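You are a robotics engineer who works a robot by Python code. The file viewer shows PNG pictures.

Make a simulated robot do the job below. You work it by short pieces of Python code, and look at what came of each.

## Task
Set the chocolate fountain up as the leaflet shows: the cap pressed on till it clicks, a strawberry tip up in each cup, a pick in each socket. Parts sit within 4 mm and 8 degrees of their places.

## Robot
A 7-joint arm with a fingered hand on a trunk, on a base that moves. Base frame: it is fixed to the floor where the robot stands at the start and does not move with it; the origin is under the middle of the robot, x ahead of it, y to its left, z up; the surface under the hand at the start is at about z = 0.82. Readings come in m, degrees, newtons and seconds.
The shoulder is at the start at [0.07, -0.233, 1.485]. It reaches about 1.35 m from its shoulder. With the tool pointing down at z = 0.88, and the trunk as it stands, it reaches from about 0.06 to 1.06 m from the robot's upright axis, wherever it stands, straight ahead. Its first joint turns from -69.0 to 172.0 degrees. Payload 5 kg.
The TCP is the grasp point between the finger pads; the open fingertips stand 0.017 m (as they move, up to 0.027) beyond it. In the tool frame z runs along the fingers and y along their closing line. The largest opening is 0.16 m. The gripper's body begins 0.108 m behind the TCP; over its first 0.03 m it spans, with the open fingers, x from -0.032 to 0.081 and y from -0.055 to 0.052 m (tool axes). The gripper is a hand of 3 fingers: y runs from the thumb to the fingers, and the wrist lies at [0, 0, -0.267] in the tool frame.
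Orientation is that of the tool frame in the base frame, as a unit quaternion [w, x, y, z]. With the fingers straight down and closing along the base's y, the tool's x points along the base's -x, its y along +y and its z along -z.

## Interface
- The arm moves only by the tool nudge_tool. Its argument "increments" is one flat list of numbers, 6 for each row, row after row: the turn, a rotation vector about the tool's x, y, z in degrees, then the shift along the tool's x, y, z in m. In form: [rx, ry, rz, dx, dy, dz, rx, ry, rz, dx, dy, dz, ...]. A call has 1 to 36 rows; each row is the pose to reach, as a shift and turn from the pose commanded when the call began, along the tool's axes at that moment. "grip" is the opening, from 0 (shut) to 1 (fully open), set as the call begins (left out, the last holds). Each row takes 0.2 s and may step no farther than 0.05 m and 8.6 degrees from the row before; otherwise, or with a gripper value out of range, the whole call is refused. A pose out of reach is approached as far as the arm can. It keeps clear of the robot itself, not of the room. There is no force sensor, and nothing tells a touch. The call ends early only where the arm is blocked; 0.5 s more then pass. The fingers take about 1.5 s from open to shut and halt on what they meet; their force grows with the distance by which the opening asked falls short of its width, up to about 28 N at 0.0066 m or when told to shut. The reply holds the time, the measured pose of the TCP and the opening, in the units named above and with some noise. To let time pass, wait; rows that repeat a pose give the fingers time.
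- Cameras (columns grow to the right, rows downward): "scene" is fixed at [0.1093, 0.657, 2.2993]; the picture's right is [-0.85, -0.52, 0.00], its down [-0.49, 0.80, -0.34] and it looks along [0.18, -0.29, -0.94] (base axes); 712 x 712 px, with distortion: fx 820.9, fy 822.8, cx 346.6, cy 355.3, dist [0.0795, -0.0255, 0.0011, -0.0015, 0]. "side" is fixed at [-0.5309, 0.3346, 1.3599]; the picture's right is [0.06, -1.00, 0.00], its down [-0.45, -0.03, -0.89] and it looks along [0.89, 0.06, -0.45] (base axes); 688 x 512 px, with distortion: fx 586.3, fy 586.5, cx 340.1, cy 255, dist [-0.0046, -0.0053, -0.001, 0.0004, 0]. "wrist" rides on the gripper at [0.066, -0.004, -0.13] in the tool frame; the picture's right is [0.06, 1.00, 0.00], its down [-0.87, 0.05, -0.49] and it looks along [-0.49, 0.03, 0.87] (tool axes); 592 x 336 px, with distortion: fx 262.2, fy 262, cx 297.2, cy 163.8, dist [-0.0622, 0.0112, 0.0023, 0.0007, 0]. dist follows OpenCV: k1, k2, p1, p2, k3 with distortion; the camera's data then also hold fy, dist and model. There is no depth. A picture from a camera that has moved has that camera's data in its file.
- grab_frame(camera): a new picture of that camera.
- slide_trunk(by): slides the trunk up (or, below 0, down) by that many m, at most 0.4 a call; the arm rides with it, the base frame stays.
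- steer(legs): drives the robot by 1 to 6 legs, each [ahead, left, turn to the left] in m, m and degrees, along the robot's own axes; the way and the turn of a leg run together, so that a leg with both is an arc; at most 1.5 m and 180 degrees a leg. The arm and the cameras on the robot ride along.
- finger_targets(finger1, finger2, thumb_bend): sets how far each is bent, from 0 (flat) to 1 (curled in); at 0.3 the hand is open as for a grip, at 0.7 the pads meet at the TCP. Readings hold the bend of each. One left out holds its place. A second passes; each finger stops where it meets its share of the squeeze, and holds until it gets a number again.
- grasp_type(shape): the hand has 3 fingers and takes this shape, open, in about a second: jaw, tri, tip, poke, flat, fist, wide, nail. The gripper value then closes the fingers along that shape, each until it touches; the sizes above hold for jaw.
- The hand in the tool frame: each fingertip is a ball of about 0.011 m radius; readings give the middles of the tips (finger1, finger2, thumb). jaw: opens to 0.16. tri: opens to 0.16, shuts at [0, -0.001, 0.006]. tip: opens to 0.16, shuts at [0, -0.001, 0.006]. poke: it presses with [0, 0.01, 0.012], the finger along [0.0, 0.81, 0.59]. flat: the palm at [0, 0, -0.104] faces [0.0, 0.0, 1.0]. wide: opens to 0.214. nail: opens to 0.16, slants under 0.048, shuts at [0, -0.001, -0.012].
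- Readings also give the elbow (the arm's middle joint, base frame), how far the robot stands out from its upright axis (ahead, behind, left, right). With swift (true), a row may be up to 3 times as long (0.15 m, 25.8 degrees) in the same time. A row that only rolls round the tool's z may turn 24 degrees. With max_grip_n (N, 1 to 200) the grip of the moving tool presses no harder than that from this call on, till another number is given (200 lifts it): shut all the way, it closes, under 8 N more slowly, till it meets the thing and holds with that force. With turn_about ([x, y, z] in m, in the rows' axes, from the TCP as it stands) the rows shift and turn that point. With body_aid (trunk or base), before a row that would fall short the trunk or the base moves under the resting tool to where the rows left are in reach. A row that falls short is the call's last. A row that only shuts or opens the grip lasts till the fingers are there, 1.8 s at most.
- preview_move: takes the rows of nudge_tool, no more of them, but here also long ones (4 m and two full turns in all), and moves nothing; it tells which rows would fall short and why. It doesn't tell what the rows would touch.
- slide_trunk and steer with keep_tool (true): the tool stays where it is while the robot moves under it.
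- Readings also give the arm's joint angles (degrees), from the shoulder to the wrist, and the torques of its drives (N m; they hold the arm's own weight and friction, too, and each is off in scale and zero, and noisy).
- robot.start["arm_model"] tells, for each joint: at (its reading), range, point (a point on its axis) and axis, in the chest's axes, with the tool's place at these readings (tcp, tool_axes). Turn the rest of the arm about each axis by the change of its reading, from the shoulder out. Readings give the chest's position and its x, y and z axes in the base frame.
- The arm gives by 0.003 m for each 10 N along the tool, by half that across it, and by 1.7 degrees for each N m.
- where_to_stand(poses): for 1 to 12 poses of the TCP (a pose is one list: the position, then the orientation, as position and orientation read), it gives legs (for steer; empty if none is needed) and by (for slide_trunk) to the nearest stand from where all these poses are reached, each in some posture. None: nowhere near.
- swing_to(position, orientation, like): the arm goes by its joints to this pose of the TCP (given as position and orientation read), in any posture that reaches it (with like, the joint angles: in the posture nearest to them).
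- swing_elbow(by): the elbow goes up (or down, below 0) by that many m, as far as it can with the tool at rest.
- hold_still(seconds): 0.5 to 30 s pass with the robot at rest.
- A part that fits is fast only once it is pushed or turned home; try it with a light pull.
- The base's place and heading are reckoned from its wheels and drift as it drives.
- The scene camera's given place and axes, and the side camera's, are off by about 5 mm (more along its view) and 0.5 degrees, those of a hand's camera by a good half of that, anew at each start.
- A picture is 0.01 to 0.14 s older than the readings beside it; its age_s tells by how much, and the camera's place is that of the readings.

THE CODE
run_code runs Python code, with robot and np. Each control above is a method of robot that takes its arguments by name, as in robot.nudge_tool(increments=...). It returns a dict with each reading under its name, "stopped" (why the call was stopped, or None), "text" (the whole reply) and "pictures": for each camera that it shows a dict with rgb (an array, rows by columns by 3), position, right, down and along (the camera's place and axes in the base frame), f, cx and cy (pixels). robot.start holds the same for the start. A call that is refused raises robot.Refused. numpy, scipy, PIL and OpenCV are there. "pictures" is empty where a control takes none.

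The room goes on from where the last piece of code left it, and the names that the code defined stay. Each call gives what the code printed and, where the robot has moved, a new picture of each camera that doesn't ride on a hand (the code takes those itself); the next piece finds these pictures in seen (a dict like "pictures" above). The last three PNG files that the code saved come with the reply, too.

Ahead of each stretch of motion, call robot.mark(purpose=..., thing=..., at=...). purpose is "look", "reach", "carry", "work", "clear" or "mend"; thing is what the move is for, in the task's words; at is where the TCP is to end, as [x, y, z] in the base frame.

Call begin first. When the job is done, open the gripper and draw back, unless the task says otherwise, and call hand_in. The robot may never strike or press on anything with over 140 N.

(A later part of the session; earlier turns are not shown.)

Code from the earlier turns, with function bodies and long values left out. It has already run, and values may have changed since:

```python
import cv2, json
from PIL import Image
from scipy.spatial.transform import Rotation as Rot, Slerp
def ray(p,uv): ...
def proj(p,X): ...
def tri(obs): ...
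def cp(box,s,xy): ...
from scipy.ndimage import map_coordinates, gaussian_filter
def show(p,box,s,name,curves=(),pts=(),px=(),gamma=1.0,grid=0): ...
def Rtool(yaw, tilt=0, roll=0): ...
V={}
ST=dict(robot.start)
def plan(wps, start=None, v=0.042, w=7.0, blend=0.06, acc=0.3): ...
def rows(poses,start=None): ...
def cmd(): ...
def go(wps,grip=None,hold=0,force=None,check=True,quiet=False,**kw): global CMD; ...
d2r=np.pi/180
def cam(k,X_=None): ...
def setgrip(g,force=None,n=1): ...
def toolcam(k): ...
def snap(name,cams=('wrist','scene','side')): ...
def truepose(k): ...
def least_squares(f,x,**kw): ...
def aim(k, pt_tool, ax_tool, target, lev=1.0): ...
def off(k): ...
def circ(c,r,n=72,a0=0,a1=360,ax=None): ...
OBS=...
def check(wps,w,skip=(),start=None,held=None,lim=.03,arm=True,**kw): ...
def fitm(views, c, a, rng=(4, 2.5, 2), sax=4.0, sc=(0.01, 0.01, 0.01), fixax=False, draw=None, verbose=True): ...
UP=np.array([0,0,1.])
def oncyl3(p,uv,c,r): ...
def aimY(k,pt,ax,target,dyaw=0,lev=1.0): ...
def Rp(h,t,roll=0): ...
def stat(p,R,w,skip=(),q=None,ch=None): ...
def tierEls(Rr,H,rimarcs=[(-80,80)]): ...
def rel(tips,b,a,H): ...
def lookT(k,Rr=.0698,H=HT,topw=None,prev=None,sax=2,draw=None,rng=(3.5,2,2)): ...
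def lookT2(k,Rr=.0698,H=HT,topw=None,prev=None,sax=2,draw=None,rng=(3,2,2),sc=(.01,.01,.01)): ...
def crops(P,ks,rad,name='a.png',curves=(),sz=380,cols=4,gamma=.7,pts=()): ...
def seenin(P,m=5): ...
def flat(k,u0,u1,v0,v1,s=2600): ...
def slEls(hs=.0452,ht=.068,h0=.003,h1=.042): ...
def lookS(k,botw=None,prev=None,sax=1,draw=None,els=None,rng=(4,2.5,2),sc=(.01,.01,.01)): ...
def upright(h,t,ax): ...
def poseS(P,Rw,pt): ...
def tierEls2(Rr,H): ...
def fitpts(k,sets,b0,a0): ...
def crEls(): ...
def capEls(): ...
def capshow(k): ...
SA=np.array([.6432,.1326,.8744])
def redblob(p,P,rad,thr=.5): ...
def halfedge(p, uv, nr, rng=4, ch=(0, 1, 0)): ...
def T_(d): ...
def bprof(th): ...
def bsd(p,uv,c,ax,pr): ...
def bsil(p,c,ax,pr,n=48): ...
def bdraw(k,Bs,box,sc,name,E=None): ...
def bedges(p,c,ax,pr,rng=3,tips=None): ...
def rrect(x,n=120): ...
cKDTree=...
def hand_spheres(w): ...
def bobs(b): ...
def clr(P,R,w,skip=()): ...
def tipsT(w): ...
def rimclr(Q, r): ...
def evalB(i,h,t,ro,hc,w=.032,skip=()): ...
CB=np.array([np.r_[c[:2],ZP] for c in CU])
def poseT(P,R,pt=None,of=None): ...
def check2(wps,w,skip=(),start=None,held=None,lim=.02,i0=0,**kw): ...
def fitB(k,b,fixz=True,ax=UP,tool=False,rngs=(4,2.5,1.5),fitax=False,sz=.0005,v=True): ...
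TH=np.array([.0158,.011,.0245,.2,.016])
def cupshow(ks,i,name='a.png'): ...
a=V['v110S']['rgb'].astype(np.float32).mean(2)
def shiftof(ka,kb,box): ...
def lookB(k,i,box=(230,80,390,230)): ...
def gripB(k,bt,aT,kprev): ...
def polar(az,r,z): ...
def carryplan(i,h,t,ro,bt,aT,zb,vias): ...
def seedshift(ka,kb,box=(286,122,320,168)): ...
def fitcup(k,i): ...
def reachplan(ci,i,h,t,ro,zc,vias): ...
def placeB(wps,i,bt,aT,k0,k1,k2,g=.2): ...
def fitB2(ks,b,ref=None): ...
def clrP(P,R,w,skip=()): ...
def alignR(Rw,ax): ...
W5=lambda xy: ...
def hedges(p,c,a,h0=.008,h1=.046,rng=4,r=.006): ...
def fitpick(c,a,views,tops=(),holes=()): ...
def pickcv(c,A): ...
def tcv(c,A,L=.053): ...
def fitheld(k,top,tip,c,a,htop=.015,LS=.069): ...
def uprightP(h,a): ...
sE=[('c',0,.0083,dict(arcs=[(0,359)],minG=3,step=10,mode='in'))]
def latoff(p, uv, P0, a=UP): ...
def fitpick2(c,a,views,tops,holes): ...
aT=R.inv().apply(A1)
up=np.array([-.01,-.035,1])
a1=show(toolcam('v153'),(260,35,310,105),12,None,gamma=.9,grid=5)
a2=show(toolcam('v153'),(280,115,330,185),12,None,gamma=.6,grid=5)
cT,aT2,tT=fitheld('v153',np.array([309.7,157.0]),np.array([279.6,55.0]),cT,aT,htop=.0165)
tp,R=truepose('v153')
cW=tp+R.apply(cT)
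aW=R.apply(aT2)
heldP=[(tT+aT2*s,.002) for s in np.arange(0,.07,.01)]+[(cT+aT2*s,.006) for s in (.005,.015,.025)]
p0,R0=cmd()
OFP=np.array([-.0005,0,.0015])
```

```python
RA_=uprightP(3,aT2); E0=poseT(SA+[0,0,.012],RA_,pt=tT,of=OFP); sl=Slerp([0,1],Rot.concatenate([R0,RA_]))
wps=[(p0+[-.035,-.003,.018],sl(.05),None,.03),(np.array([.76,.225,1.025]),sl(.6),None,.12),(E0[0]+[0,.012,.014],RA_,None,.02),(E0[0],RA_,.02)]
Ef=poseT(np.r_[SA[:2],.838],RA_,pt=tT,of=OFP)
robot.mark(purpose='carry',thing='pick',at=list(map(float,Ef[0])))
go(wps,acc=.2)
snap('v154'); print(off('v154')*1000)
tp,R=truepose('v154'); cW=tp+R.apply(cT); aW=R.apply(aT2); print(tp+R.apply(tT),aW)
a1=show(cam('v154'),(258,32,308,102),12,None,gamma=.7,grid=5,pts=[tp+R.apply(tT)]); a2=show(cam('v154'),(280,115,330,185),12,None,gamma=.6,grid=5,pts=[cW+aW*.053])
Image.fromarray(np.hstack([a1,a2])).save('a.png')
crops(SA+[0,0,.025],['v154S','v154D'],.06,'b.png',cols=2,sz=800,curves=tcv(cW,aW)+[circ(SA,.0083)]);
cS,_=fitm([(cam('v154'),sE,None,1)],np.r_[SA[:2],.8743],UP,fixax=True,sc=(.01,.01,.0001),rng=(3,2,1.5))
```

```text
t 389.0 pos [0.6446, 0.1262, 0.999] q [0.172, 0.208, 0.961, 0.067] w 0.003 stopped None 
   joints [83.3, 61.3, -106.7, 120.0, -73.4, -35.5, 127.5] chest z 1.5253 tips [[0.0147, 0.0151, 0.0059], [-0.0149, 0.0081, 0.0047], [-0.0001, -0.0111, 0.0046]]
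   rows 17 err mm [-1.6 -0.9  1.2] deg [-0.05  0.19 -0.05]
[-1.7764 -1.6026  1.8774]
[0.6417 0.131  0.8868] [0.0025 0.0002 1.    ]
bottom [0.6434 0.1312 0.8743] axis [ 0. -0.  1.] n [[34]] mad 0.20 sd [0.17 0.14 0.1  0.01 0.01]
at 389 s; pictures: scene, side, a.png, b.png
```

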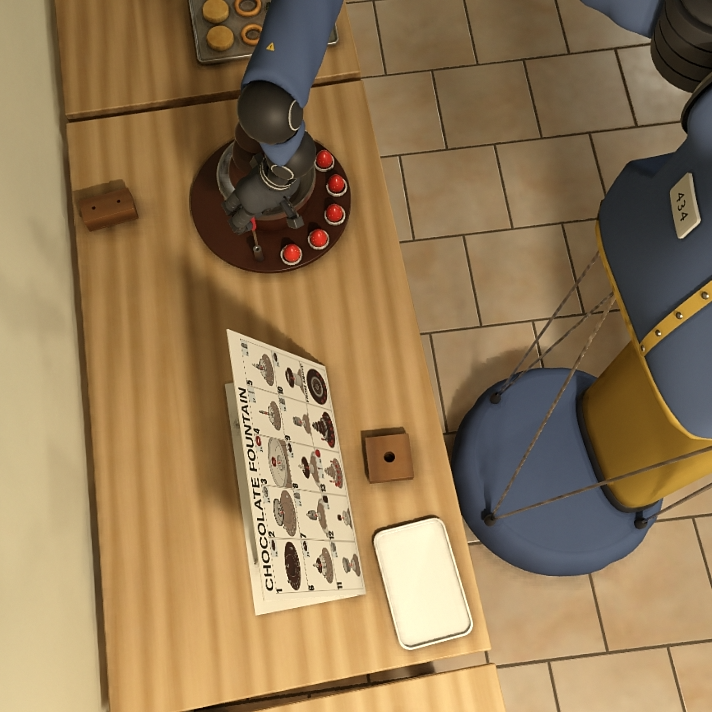

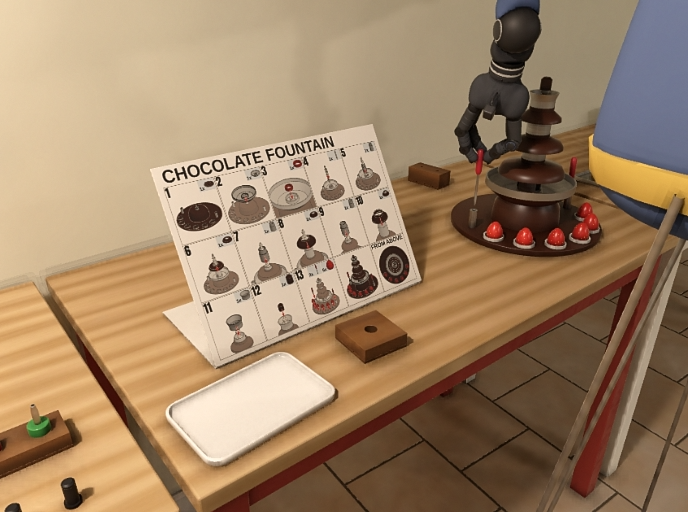

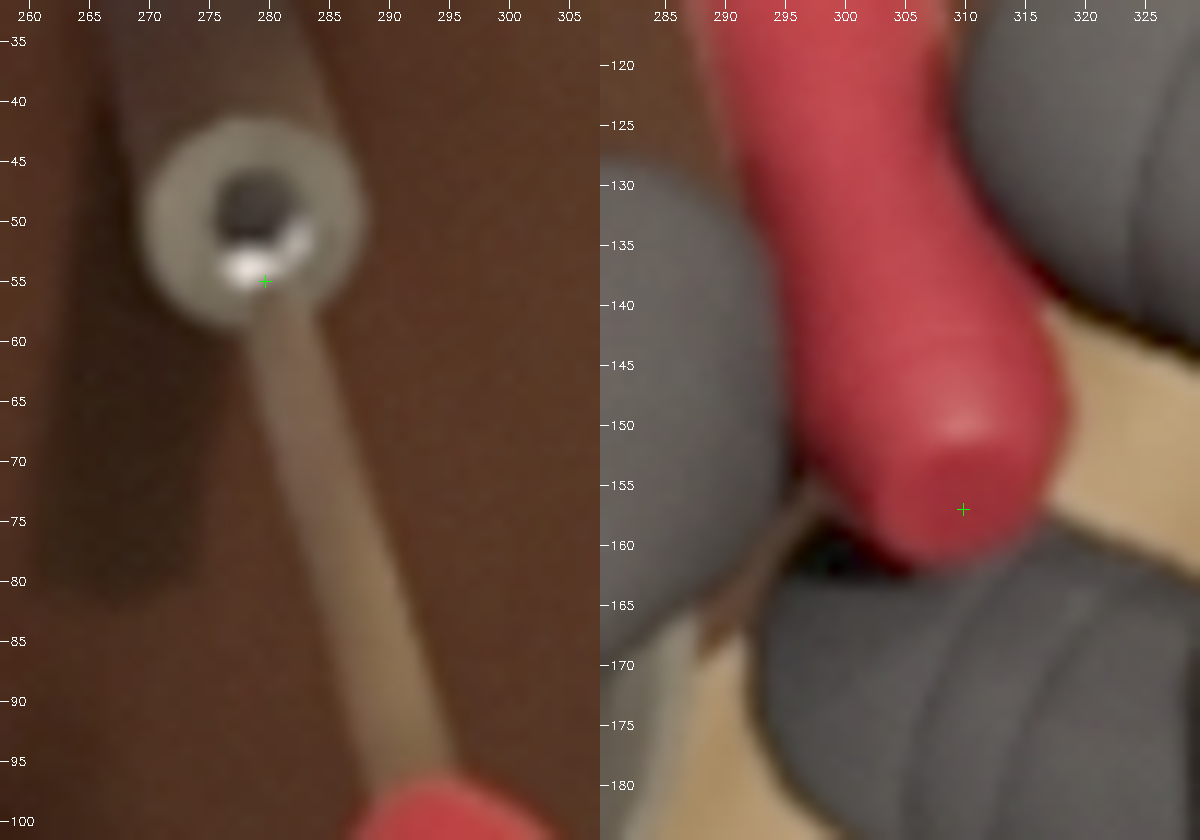

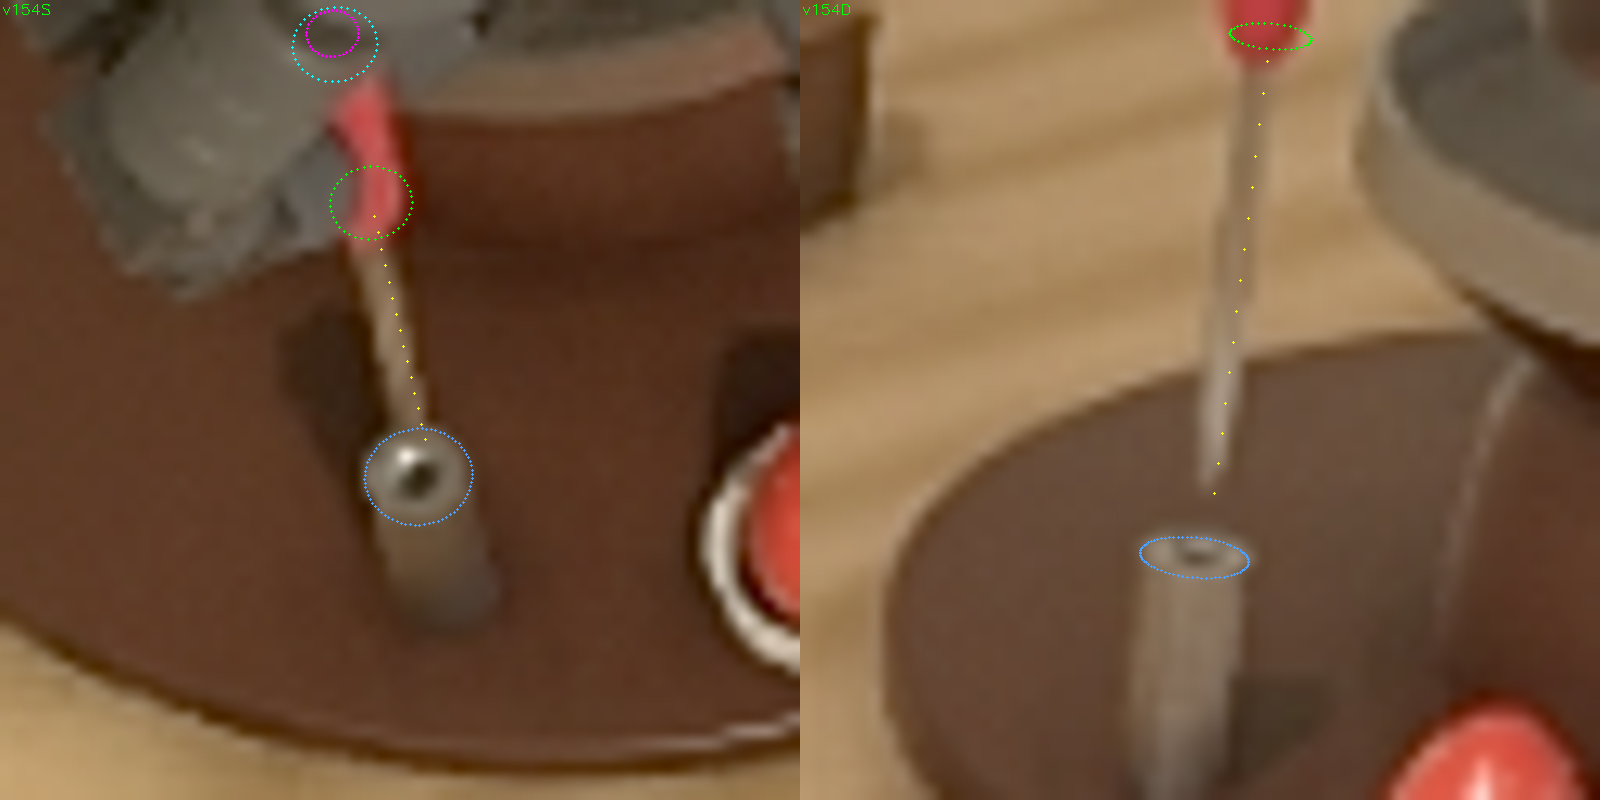

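```python
tg=(tp+R.apply(tT))[:2]+[.0013,.0005]
Pa=aim('v154',tT,aT2,np.r_[tg,.880],lev=0); Pb=aim('v154',tT,aT2,np.r_[tg,.866],lev=0); Pc=aim('v154',tT,aT2,np.r_[tg,.838],lev=0)
robot.mark(purpose='carry',thing='pick',at=list(map(float,Pc[0])))
go([(Pa[0],Pa[1],.005,.001),(Pb[0],Pb[1],.005,.001),(Pc[0],Pc[1],.009)])
snap('v155'); print(off('v155')*1000); tp,R=truepose('v155'); print(tp+R.apply(tT))
Image.fromarray(np.hstack([show(cam(k),(240,10,360,190),5.5,None,gamma=.6,px=proj(toolcam(k),np.vstack(tcv(cT,aT2)))) for k in ('v154','v155')])).save('a.png')
crops(SA+[0,0,.025],['v155S','v155D'],.06,'b.png',cols=2,sz=700);
```

```text
t 390.8 pos [0.6464, 0.1268, 0.9509] q [0.172, 0.208, 0.961, 0.067] w 0.003 stopped None 
   joints [80.4, 60.1, -108.8, 116.9, -68.1, -38.0, 124.6] chest z 1.5235 tips [[0.0147, 0.0151, 0.0059], [-0.0149, 0.0081, 0.0047], [-0.0001, -0.0111, 0.0046]]
   rows 8 err mm [-1.1 -0.8  1.9] deg [-0.05  0.19 -0.05]
[-1.3472 -1.1362  2.0099]
[0.6435 0.1319 0.8381]
at 391 s; pictures: scene, side, a.png, b.png
```

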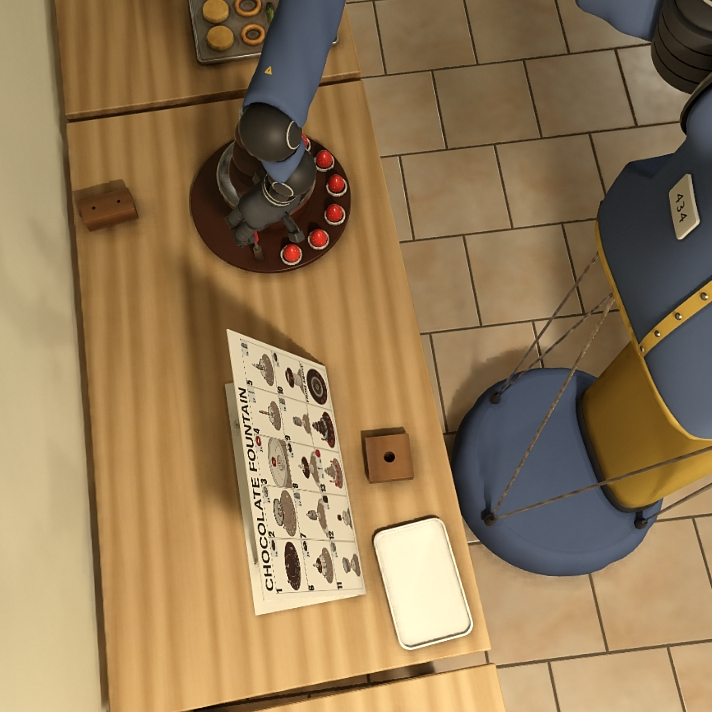

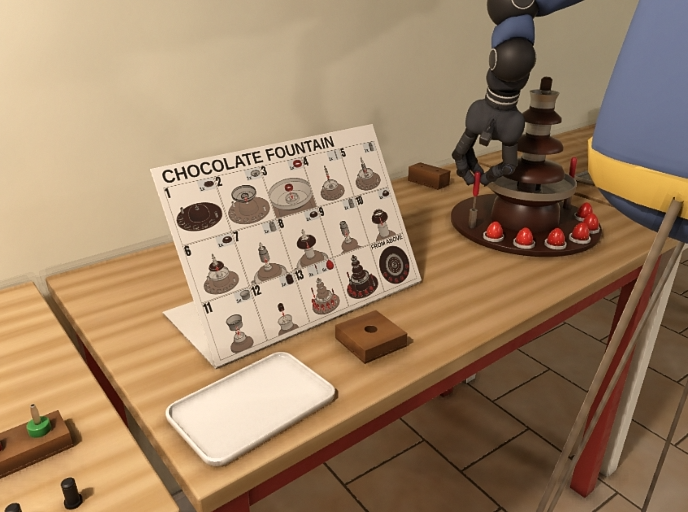

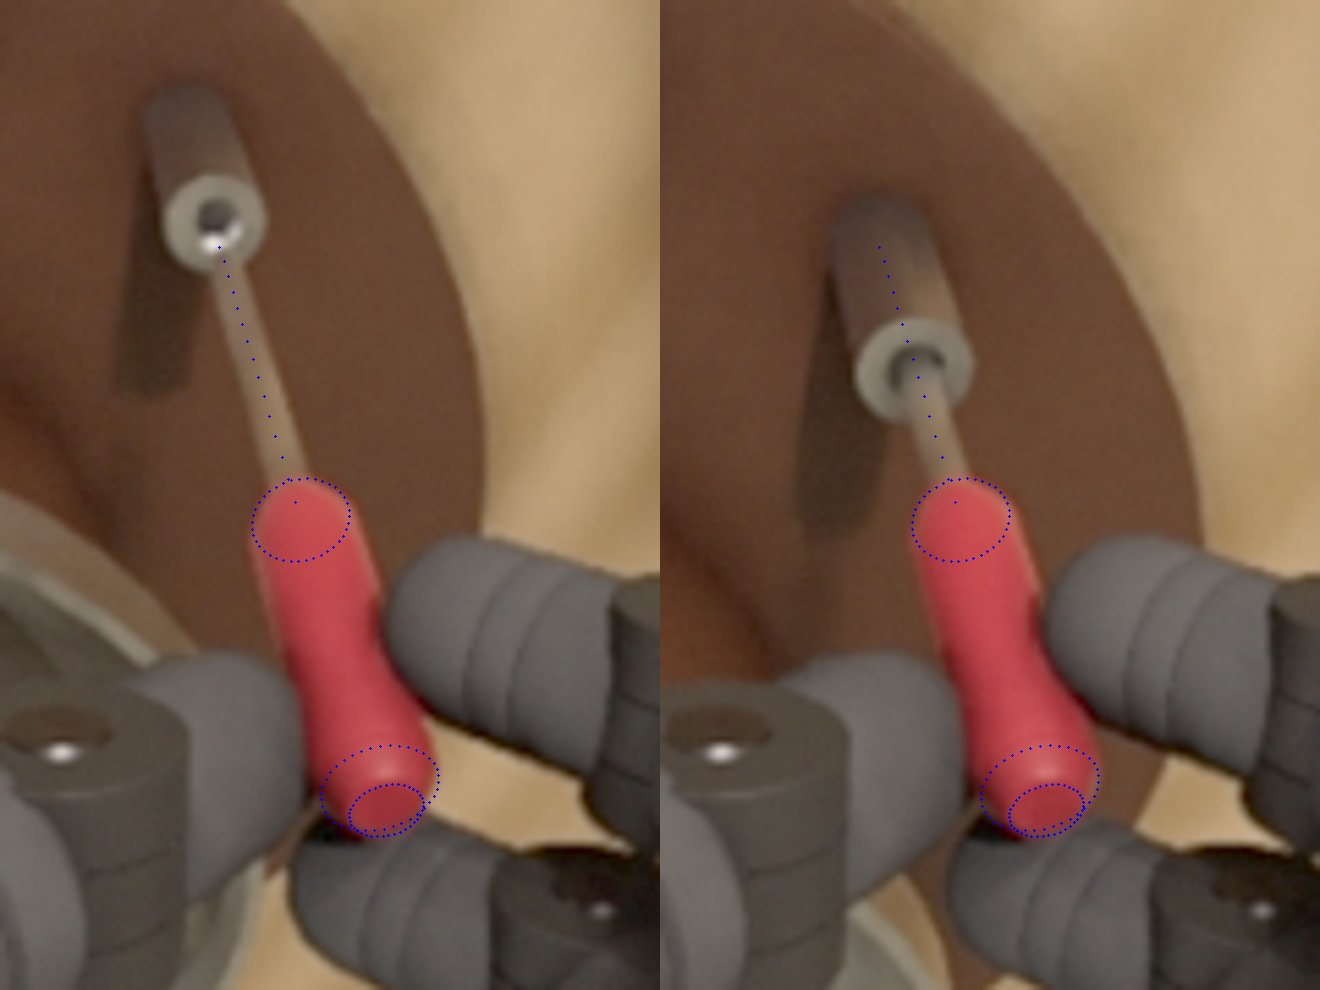

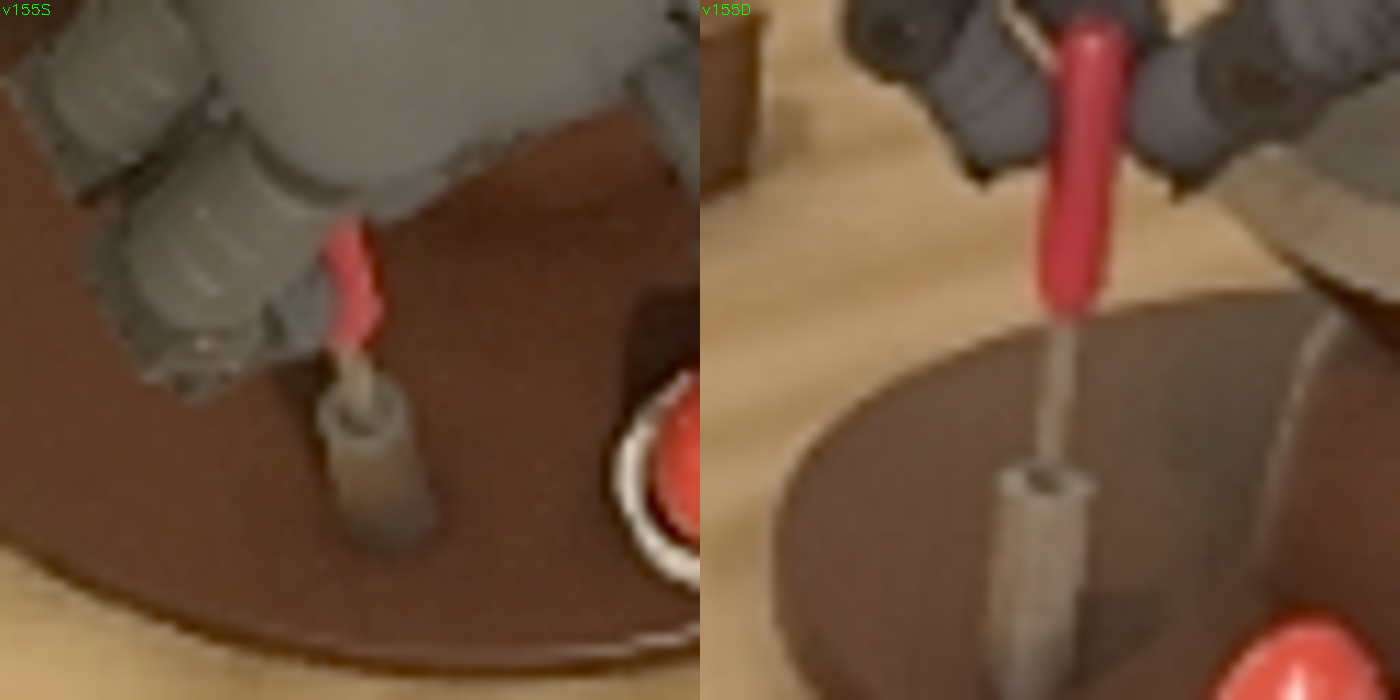

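```python
OBS['pickA']=[(SA[:2],.009,.87,.961)]
p0,R0=cmd(); Rend=Rtool(15,12); sl=Slerp([0,1],Rot.concatenate([R0,Rend])); Pend=np.array([.44,.07,1.03])
wps=[(p0+[0,0,.05],R0,.018,.02),(np.array([.55,.135,1.02]),sl(.35),None,.06),(Pend,Rend)]
poses=plan(wps,start=cmd()); check2(wps,.02,skip=('cups','tray','pickA'),lim=.04); check2(wps,.02,skip=('cups','tray'),i0=3,lim=.04); check2(wps,.16,skip=('cups','tray'),i0=6,lim=.08); _=check(wps,.02,skip=('cups','tray'),lim=.04)
print(np.array([p for p,R in poses]).round(3))
print(robot.preview_move(increments=rows(poses,cmd()))['text'][:100])
```

```text
12 rows; near: [('bowl', 10, 'thtip', 0.0), ('stack', 26, 'th', 0.0)]
12 rows; near: [('bowl', 35, 'thtip', 3.0), ('stack', 39, 'th', 3.0), ('pickA', 8, 'thtip', 3.0)]
12 rows; near: [('bowl', 65, 'thtip', 6.0), ('stack', 71, 'thtip', 6.0)]
12 rows; near: [('bowl', 13, 'thtip', 0), ('stack', 28, 'th', 0), ('pickA', 2, 'f1tip', 0)] joint margin 2 j4 row 11 [  93.   56. -119.  142.  -77.  -31.  115.]
[[0.648 0.128 0.956]
 [0.648 0.128 0.972]
 [0.646 0.128 0.99 ]
 [0.635 0.129 1.001]
 [0.607 0.131 1.008]
 [0.568 0.13  1.016]
 [0.535 0.122 1.021]
 [0.507 0.109 1.024]
 [0.479 0.093 1.026]
 [0.458 0.08  1.028]
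 [0.445 0.073 1.03 ]
 [0.44  0.07  1.03 ]]
every row is in reach
fingertips at the last pose, as now bent (base frame): [[0.422, 0.081, 1.022],
at 391 s; pictures: scene, side
```

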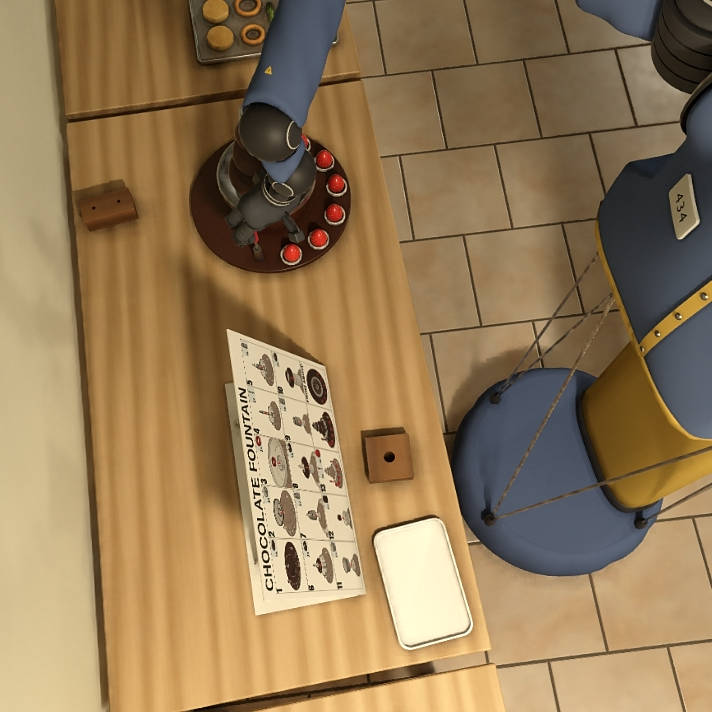

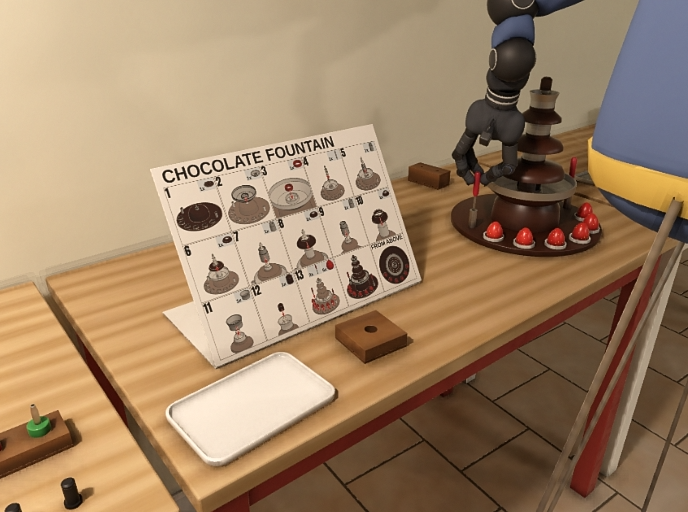

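```python
Rend=Rtool(0,4); sl=Slerp([0,1],Rot.concatenate([R0,Rend])); Pend=np.array([.43,.145,1.03])
w1=[(p0+[0,0,.052],R0,.018,.02),(np.array([.575,.145,1.02]),sl(.3))]; w2=[(Pend,Rend)]
check2(w1,.02,skip=('cups','tray'),i0=3,lim=.04); check2(w2,.16,start=w1[-1],skip=('cups','tray'),lim=.08); _=check(w1+w2,.02,skip=('cups','tray'),lim=.04)
robot.mark(purpose='clear',thing='pick',at=list(map(float,Pend)))
setgrip(.125); snap('v156')
go(w1); snap('v157')
go(w2,grip=1); snap('v158')
Image.fromarray(cv2.resize((255*(cam('v158')['rgb']/255.)**.8).astype(np.uint8)[::-1,::-1],None,fx=3,fy=3,interpolation=cv2.INTER_CUBIC)).save('a.png')
show(cam('v157D'),(440,60,620,270),6,'b.png',gamma=.8); show(cam('v158S'),(180,90,360,280),6,'c.png',gamma=.8);
```

```text
7 rows; near: [('bowl', 38, 'thtip', 3.0), ('stack', 39, 'th', 3.0), ('pickA', 10, 'thtip', 3.0)]
7 rows; near: [('leaflet', 71, 'f1', 4.0)]
11 rows; near: [('bowl', 14, 'thtip', 0), ('stack', 28, 'th', 0), ('pickA', 2, 'f1tip', 0)] joint margin 7 j5 row 5 [  92.   49. -115.  133.  -75.  -17.  128.]
t 392.1 pos [0.6467, 0.1277, 0.9507] q [0.172, 0.208, 0.961, 0.067] w 0.0201 stopped None 
   joints [80.4, 60.2, -108.8, 117.0, -68.0, -38.0, 124.5] chest z 1.5236 tips [[0.0144, 0.0216, 0.0063], [-0.0151, 0.0196, 0.0064], [0.0005, -0.0224, 0.0048]]
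t 394.7 pos [0.5742, 0.1449, 1.023] q [0.134, 0.144, 0.979, 0.046] w 0.0202 stopped None 
   joints [89.1, 56.4, -113.0, 124.7, -74.1, -29.9, 129.6] chest z 1.5395 tips [[0.0144, 0.0216, 0.0063], [-0.0151, 0.0196, 0.0064], [0.0005, -0.0224, 0.0048]]
   rows 7 err mm [-0.8 -0.1  3. ] deg [-0.25 -0.13  0.2 ]
t 396.4 pos [0.4295, 0.1454, 1.0306] q [0.036, -0.001, 0.999, -0.001] w 0.1601 stopped None 
   joints [90.3, 49.3, -115.1, 132.7, -74.0, -19.9, 127.0] chest z 1.5469 tips [[0.0157, 0.0912, 0.007], [-0.0143, 0.0909, 0.0053], [-0.0001, -0.0925, 0.0047]]
   rows 7 err mm [-0.5  0.4  0.6] deg [-0.12 -0.13  0.11]
at 396 s; pictures: scene, side, a.png, b.png, c.png
```

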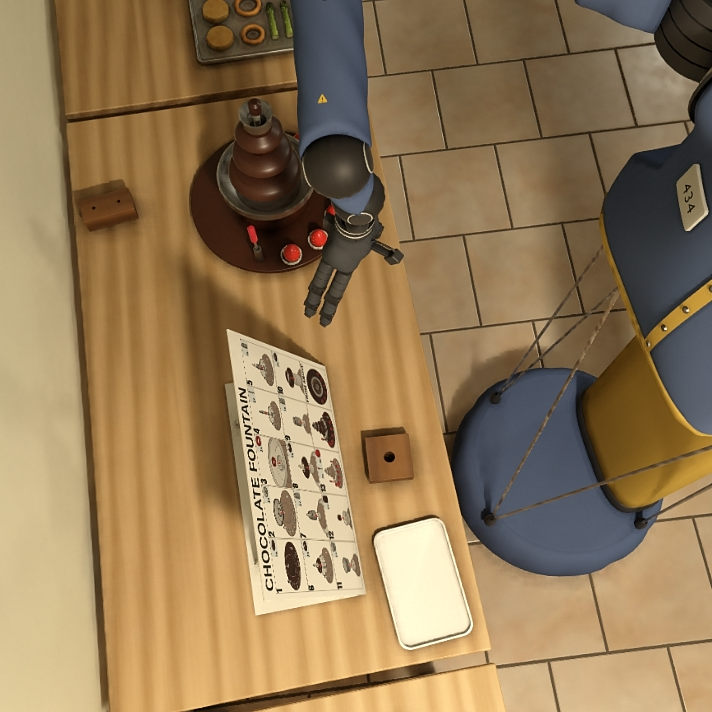

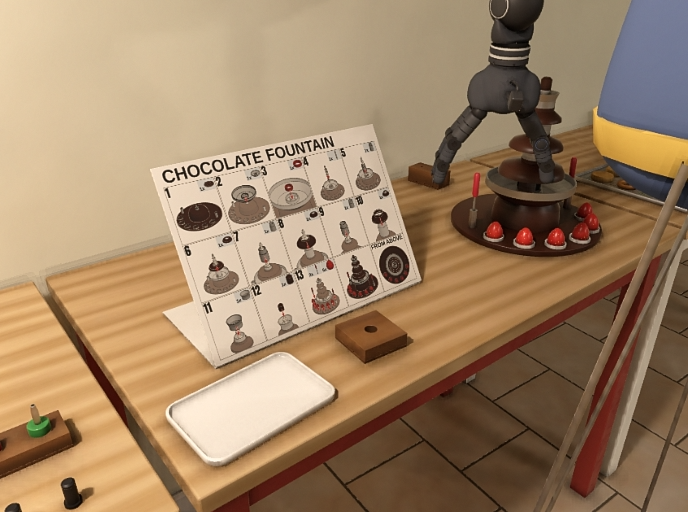

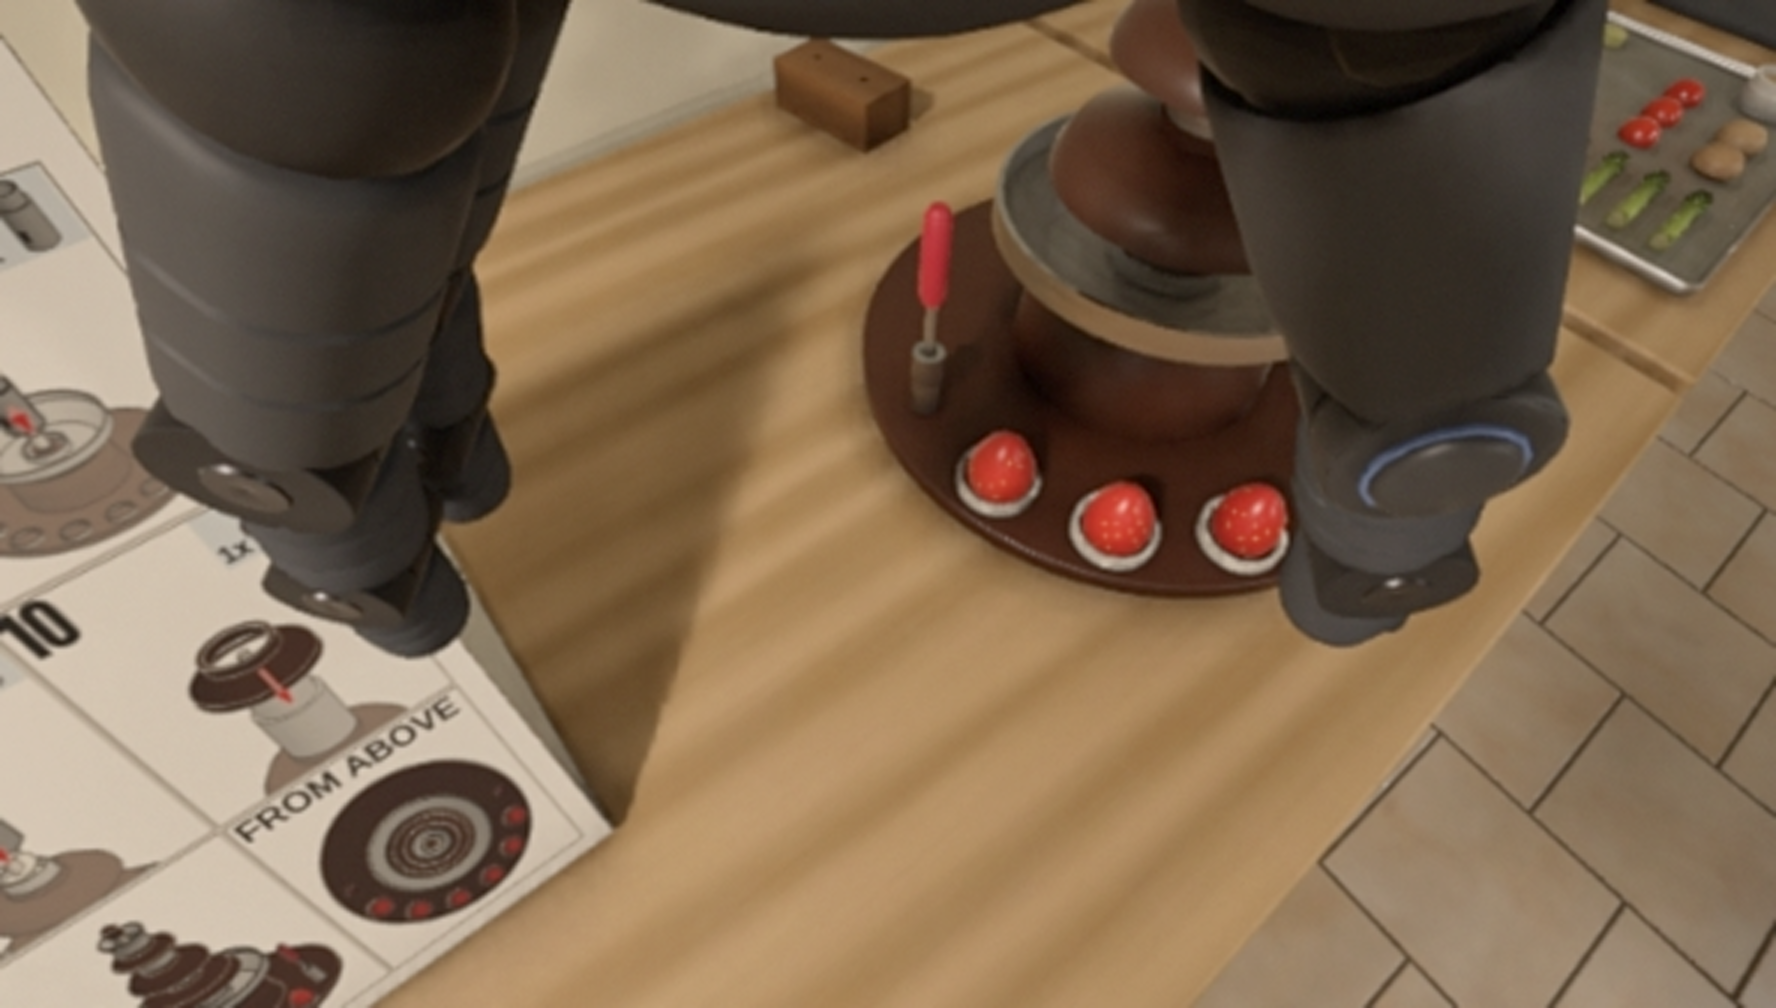

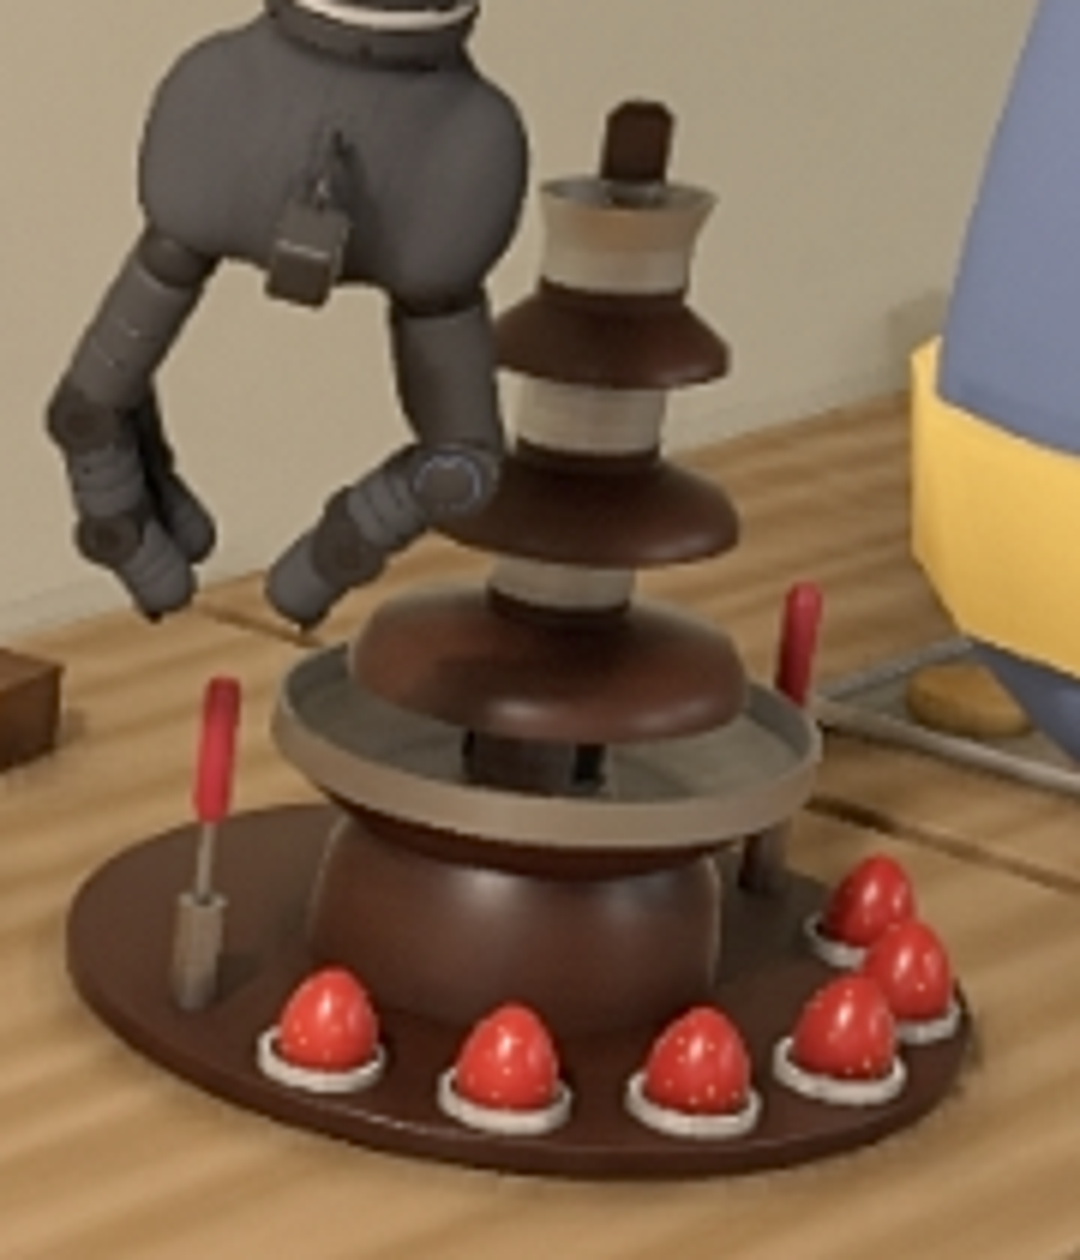

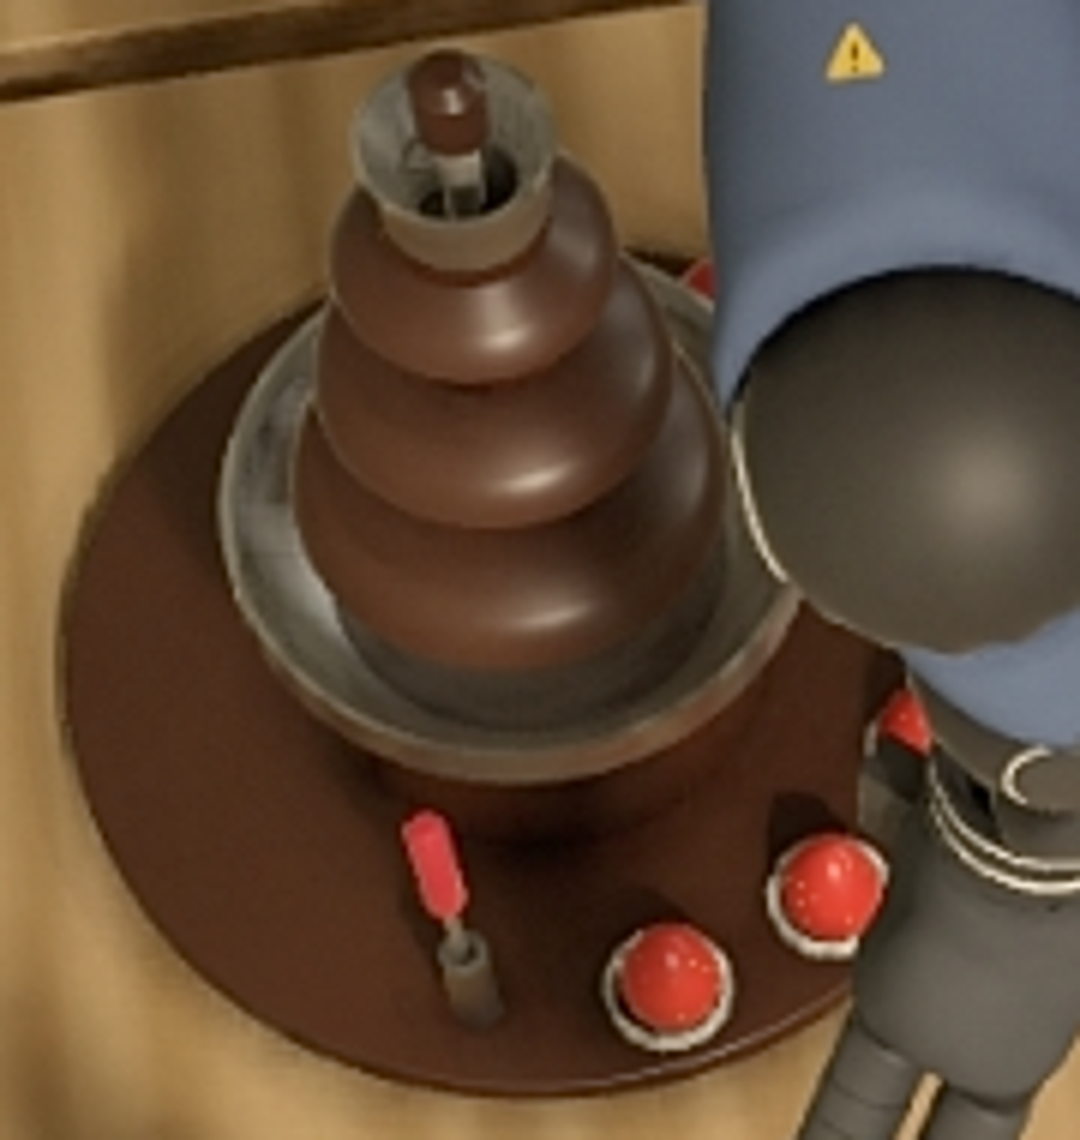

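```python
def rededges(p,c,ax,rng):
    uv,nr=bsil(p,c,ax,bprof(TH),n=40); im=p['rgb'].astype(float); red=im[...,0]-1.6*im[...,1]; s=np.arange(-rng-1.5,rng+1.51,.1); out=[]
    for q,n in zip(uv,nr):
        pts=q+s[:,None]*n
        if pts.min()<1 or pts[:,0].max()>im.shape[1]-2 or pts[:,1].max()>im.shape[0]-2: continue
        g=map_coordinates(red,[pts[:,1],pts[:,0]],order=1); a,b=g[:8].mean(),g[-8:].mean()
        if a<30 or b>a*.25 or b<-45: continue
        i=np.where(np.diff(np.sign(g-(a+b)/2))!=0)[0]
        if len(i)==1: out.append(pts[i[0]])
    return np.array(out).reshape(-1,2)
for i in range(6):
    ks_=['v153S','v153D']+{0:['v158','v157'],1:['v158'],2:[],3:[],4:[],5:['v148','v150']}[i]; x=np.r_[CB[i],0,0,0]
    AX=lambda x:np.r_[x[3:5],1]/np.linalg.norm(np.r_[x[3:5],1])
    for g in (2.5,1.5):
        E=[(cam(k),rededges(cam(k),x[:3],AX(x),g)) for k in ks_]; E=[(p,e) for p,e in E if len(e)>3]
        s=least_squares(lambda x:np.concatenate([bsd(p,e,x[:3],AX(x),bprof(TH))-x[5] for p,e in E]+[[(x[2]-.8355)/.001*.3,x[5]/.5*.3],x[3:5]/.15*.3]),x,loss='soft_l1',f_scale=.4,x_scale=[.001]*3+[.02,.02,1]); x=s.x
    m=x[:3]+AX(x)*.012; print(i,'offset mm',((m[:2]-CB[i][:2])*1000).round(1),'z %.4f'%x[2],'tilt %.1f'%np.degrees(np.arccos(AX(x)[2])),[len(e) for p,e in E])
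tA=tri([(cam('v157D'),cp((440,60),6,(223,682))),(cam('v158S'),cp((180,90),6,(425,830)))]); print('pick A top',tA,SA)
print('stack',shiftof('v103D','v153D',(500,88,570,190)),shiftof('v110S','v158S',(236,96,276,135)),shiftof('v103S','v158S',(216,140,296,222)))
print('tray',shiftof('v103S','v158S',(372,515,450,535)),'leaflet',shiftof('v103S','v158S',(228,380,340,600)),'pick block',shiftof('v103S','v158S',(80,212,140,232)))
a=robot.start['pictures']['scene']['rgb']; Image.fromarray(np.hstack([a,V['v158S']['rgb']])).save('a.png')
Image.fromarray(np.hstack([robot.start['pictures']['side']['rgb'],V['v158D']['rgb']])).save('b.png')
```

```text
0 offset mm [-2.8 -0.3] z 0.8366 tilt 10.0 [26, 34, 29, 19]
1 offset mm [-3.   1.8] z 0.8374 tilt 8.8 [31, 35, 21]
2 offset mm [-0.2  0.7] z 0.8357 tilt 3.4 [27, 31]
3 offset mm [0.7 0. ] z 0.8366 tilt 6.9 [24, 21]
4 offset mm [-1.7  0.3] z 0.8375 tilt 10.5 [27, 18]
5 offset mm [ 2.6 -1.9] z 0.8364 tilt 5.2 [20, 31, 32, 37]
pick A top (array([0.6466, 0.134 , 0.9558]), [0.0001, 0.0001]) [0.6432 0.1326 0.8744]
stack (array([0.22, 0.18]), 0.952) (array([0.02, 0.01]), 0.939) (array([-0.06, -0.01]), 0.901)
Traceback (most recent call last):
  File "code256", line 20, in <module>
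    print('tray',shiftof('v103S','v158S',(372,515,450,535)),'leaflet',shiftof('v103S','v158S',(228,380,340,600)),'pick block',shiftof('v103S','v158S',(80,212,140,232)))
                                                                                                                              ~~~~~~~^^^^^^^^^^^^^^^^^^^^^^^^^^^^^^^^^^
  File "code207", line 7, in shiftof
    cc,M=cv2.findTransformECC(a[y0:y1,x0:x1],b,M,cv2.MOTION_TRANSLATION,(3,100,1e-5),None,1); return (M[:,2]-[x0,y0]).round(2),round(cc,3)
         ~~~~~~~~~~~~~~~~~~~~^^^^^^^^^^^^^^^^^^^^^^^^^^^^^^^^^^^^^^^^^^^^^^^^^^^^^^^^^^^^^^^
cv2.error: OpenCV(4.12.0) /io/opencv/modules/video/src/ecc.cpp:589: error: (-7:Iterations do not converge) The algorithm stopped before its convergence. The correlation is going to be minimized. Images may be uncorrelated or non-overlapped in function 'findTransformECC'
at 396 s; pictures: none, as the robot has not moved
```

```python
from scipy.ndimage import maximum_filter
def seeds(p,c,a,shrink=.8):
    im=p['rgb'].astype(float); G=im[...,1]-im[...,2]*.9; h=gaussian_filter(G,.7)-gaussian_filter(G,2.2)
    uv,_=bsil(p,c,a,bprof(TH)); m=uv.mean(0); poly=(m+(uv-m)*shrink).astype(np.float32)
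    ys,xs=np.where((h==maximum_filter(h,5))&(h>1.5)); out=[]
    for x,y in zip(xs,ys):
        if cv2.pointPolygonTest(poly,(float(x),float(y)),False)>0 and im[y,x,0]>1.35*im[y,x,1]:
            dx=(h[y,x+1]-h[y,x-1])/(2*(2*h[y,x]-h[y,x+1]-h[y,x-1])); dy=(h[y+1,x]-h[y-1,x])/(2*(2*h[y,x]-h[y+1,x]-h[y-1,x])); out.append((x+dx,y+dy))
    return np.array(out)
def onberry(p,uv,c,a):
    pr=bprof(TH); d=ray(p,uv); o=np.array(p['position']); t0=d@(c+a*.018-o); t=t0[:,None]+np.linspace(-.03,.01,801); Q=o+d[:,None]*t[...,None]-c
    h=Q@a; r=np.linalg.norm(Q-h[...,None]*a,axis=-1); ins=(h>0)&(h<pr[-1,1])&(r<np.interp(h,pr[1:,1],pr[1:,0])); j=ins.argmax(1); return Q[np.arange(len(j)),j],ins.any(1)
PAIRS={0:('v111','v115'),5:('v116','v121'),4:('v122','v125'),3:('v130','v134'),2:('v135','v138'),1:('v139','v142')}
BT0={0:(-.0002,.0039,.0203),5:(-.0004,.0003,.0219),4:(0,.0012,.0204),3:(.0003,.001,.0192),2:(.0006,.0015,.0198),1:(.0005,.002,.0211)}
ims=[]
for i,(ka,kb) in PAIRS.items():
    pa,pb=toolcam(ka),toolcam(kb); a0=truepose(ka)[1].inv().apply(UP); c0=np.array(BT0[i]); Q,ok=onberry(pa,seeds(pa,c0,a0),c0,a0); Q=Q[ok]
    tp,R=truepose(kb); cb=R.inv().apply(CB[i]+[0,0,.001]-tp); sb=seeds(pb,cb,R.inv().apply(UP),1.0); T=cKDTree(sb); best=None
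    for dx in np.arange(-.004,.0041,.0005):
        for dy in np.arange(-.004,.0041,.0005):
            for sp_ in (-8,-4,0,4,8):
                sc=np.minimum(T.query(proj(pb,cb+[dx,dy,0]+Rot.from_rotvec(a0*sp_*d2r).apply(Q)))[0],2.5).sum()
                if best is None or sc<best[0]: best=(sc,np.r_[dx,dy,0,a0*sp_*d2r])
    x=best[1]; F=lambda x:proj(pb,cb+x[:3]+Rot.from_rotvec(x[3:]).apply(Q))
    for it in range(4):
        d,j=T.query(F(x)); m=d<(2.5 if it<2 else 1.2)
        s=least_squares(lambda x:np.r_[(F(x)[m]-sb[j[m]]).ravel()/.25,x[2]/.002],x,x_scale=[.001]*3+[.02]*3); x=s.x
    aw=R.apply(Rot.from_rotvec(x[3:]).apply(a0)); sd_=np.degrees(np.sqrt(np.diag(np.linalg.inv(s.jac.T@s.jac)))[3:5]); bw=tp+R.apply(cb+x[:3])
    print('cup',i,'seeds',m.sum(),'/',len(Q),'rms %.2f px'%(np.sqrt((s.fun[:-1]**2).mean())*.25),'tilt %.1f'%np.degrees(np.arccos(aw[2])),'sd',sd_.round(1),'offset mm',((bw+aw*.012-CB[i])[:2]*1000).round(1))
    ims.append(show(pb,(260,100,345,190),3.6,None,gamma=.7,px=F(x)))
Image.fromarray(np.hstack(ims)).save('c.png')
for i,k in ((0,'v116D'),(1,'v143D'),(2,'v139D'),(3,'v139D'),(4,'v139D'),(5,'v139D')):
    u=proj(cam(k),CB[i]+[0,0,.022]).round().astype(int); print(i,'moved since',k,shiftof(k,'v157D',(u[0]-9,u[1]-9,u[0]+9,u[1]+7)))
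print('cup 0 right after release',shiftof('v115D','v157D',(490,221,499,237)))
a=robot.start['pictures']['scene']['rgb']; Image.fromarray(np.hstack([a,V['v158S']['rgb']])).save('a.png')
Image.fromarray(np.hstack([robot.start['pictures']['side']['rgb'],V['v158D']['rgb']])).save('b.png')
```

```text
cup 0 seeds 13 / 14 rms 0.14 px tilt 0.2 sd [0.7 0.8] offset mm [-0.1 -1.9]
cup 5 seeds 16 / 17 rms 0.16 px tilt 0.7 sd [0.6 0.7] offset mm [ 1.7 -1.4]
cup 4 seeds 15 / 16 rms 0.16 px tilt 0.8 sd [0.6 0.7] offset mm [ 1.3 -2.2]
cup 3 seeds 14 / 14 rms 0.11 px tilt 0.4 sd [0.7 0.8] offset mm [ 1.7 -1. ]
cup 2 seeds 15 / 15 rms 0.11 px tilt 0.6 sd [0.6 0.7] offset mm [1.  0.4]
cup 1 seeds 15 / 15 rms 0.17 px tilt 0.3 sd [0.6 0.7] offset mm [-1.6  0.2]
0 moved since v116D (array([-0.18,  0.04]), 0.978)
1 moved since v143D (array([0.01, 0.01]), 1.0)
2 moved since v139D (array([ 0.01, -0.02]), 0.998)
3 moved since v139D (array([0.01, 0.02]), 0.999)
4 moved since v139D (array([-0.12,  0.12]), 0.712)
5 moved since v139D (array([-0.25,  0.11]), 0.824)
cup 0 right after release (array([-0.09, -0.15]), 0.967)
at 396 s; pictures: c.png, a.png, b.png
```

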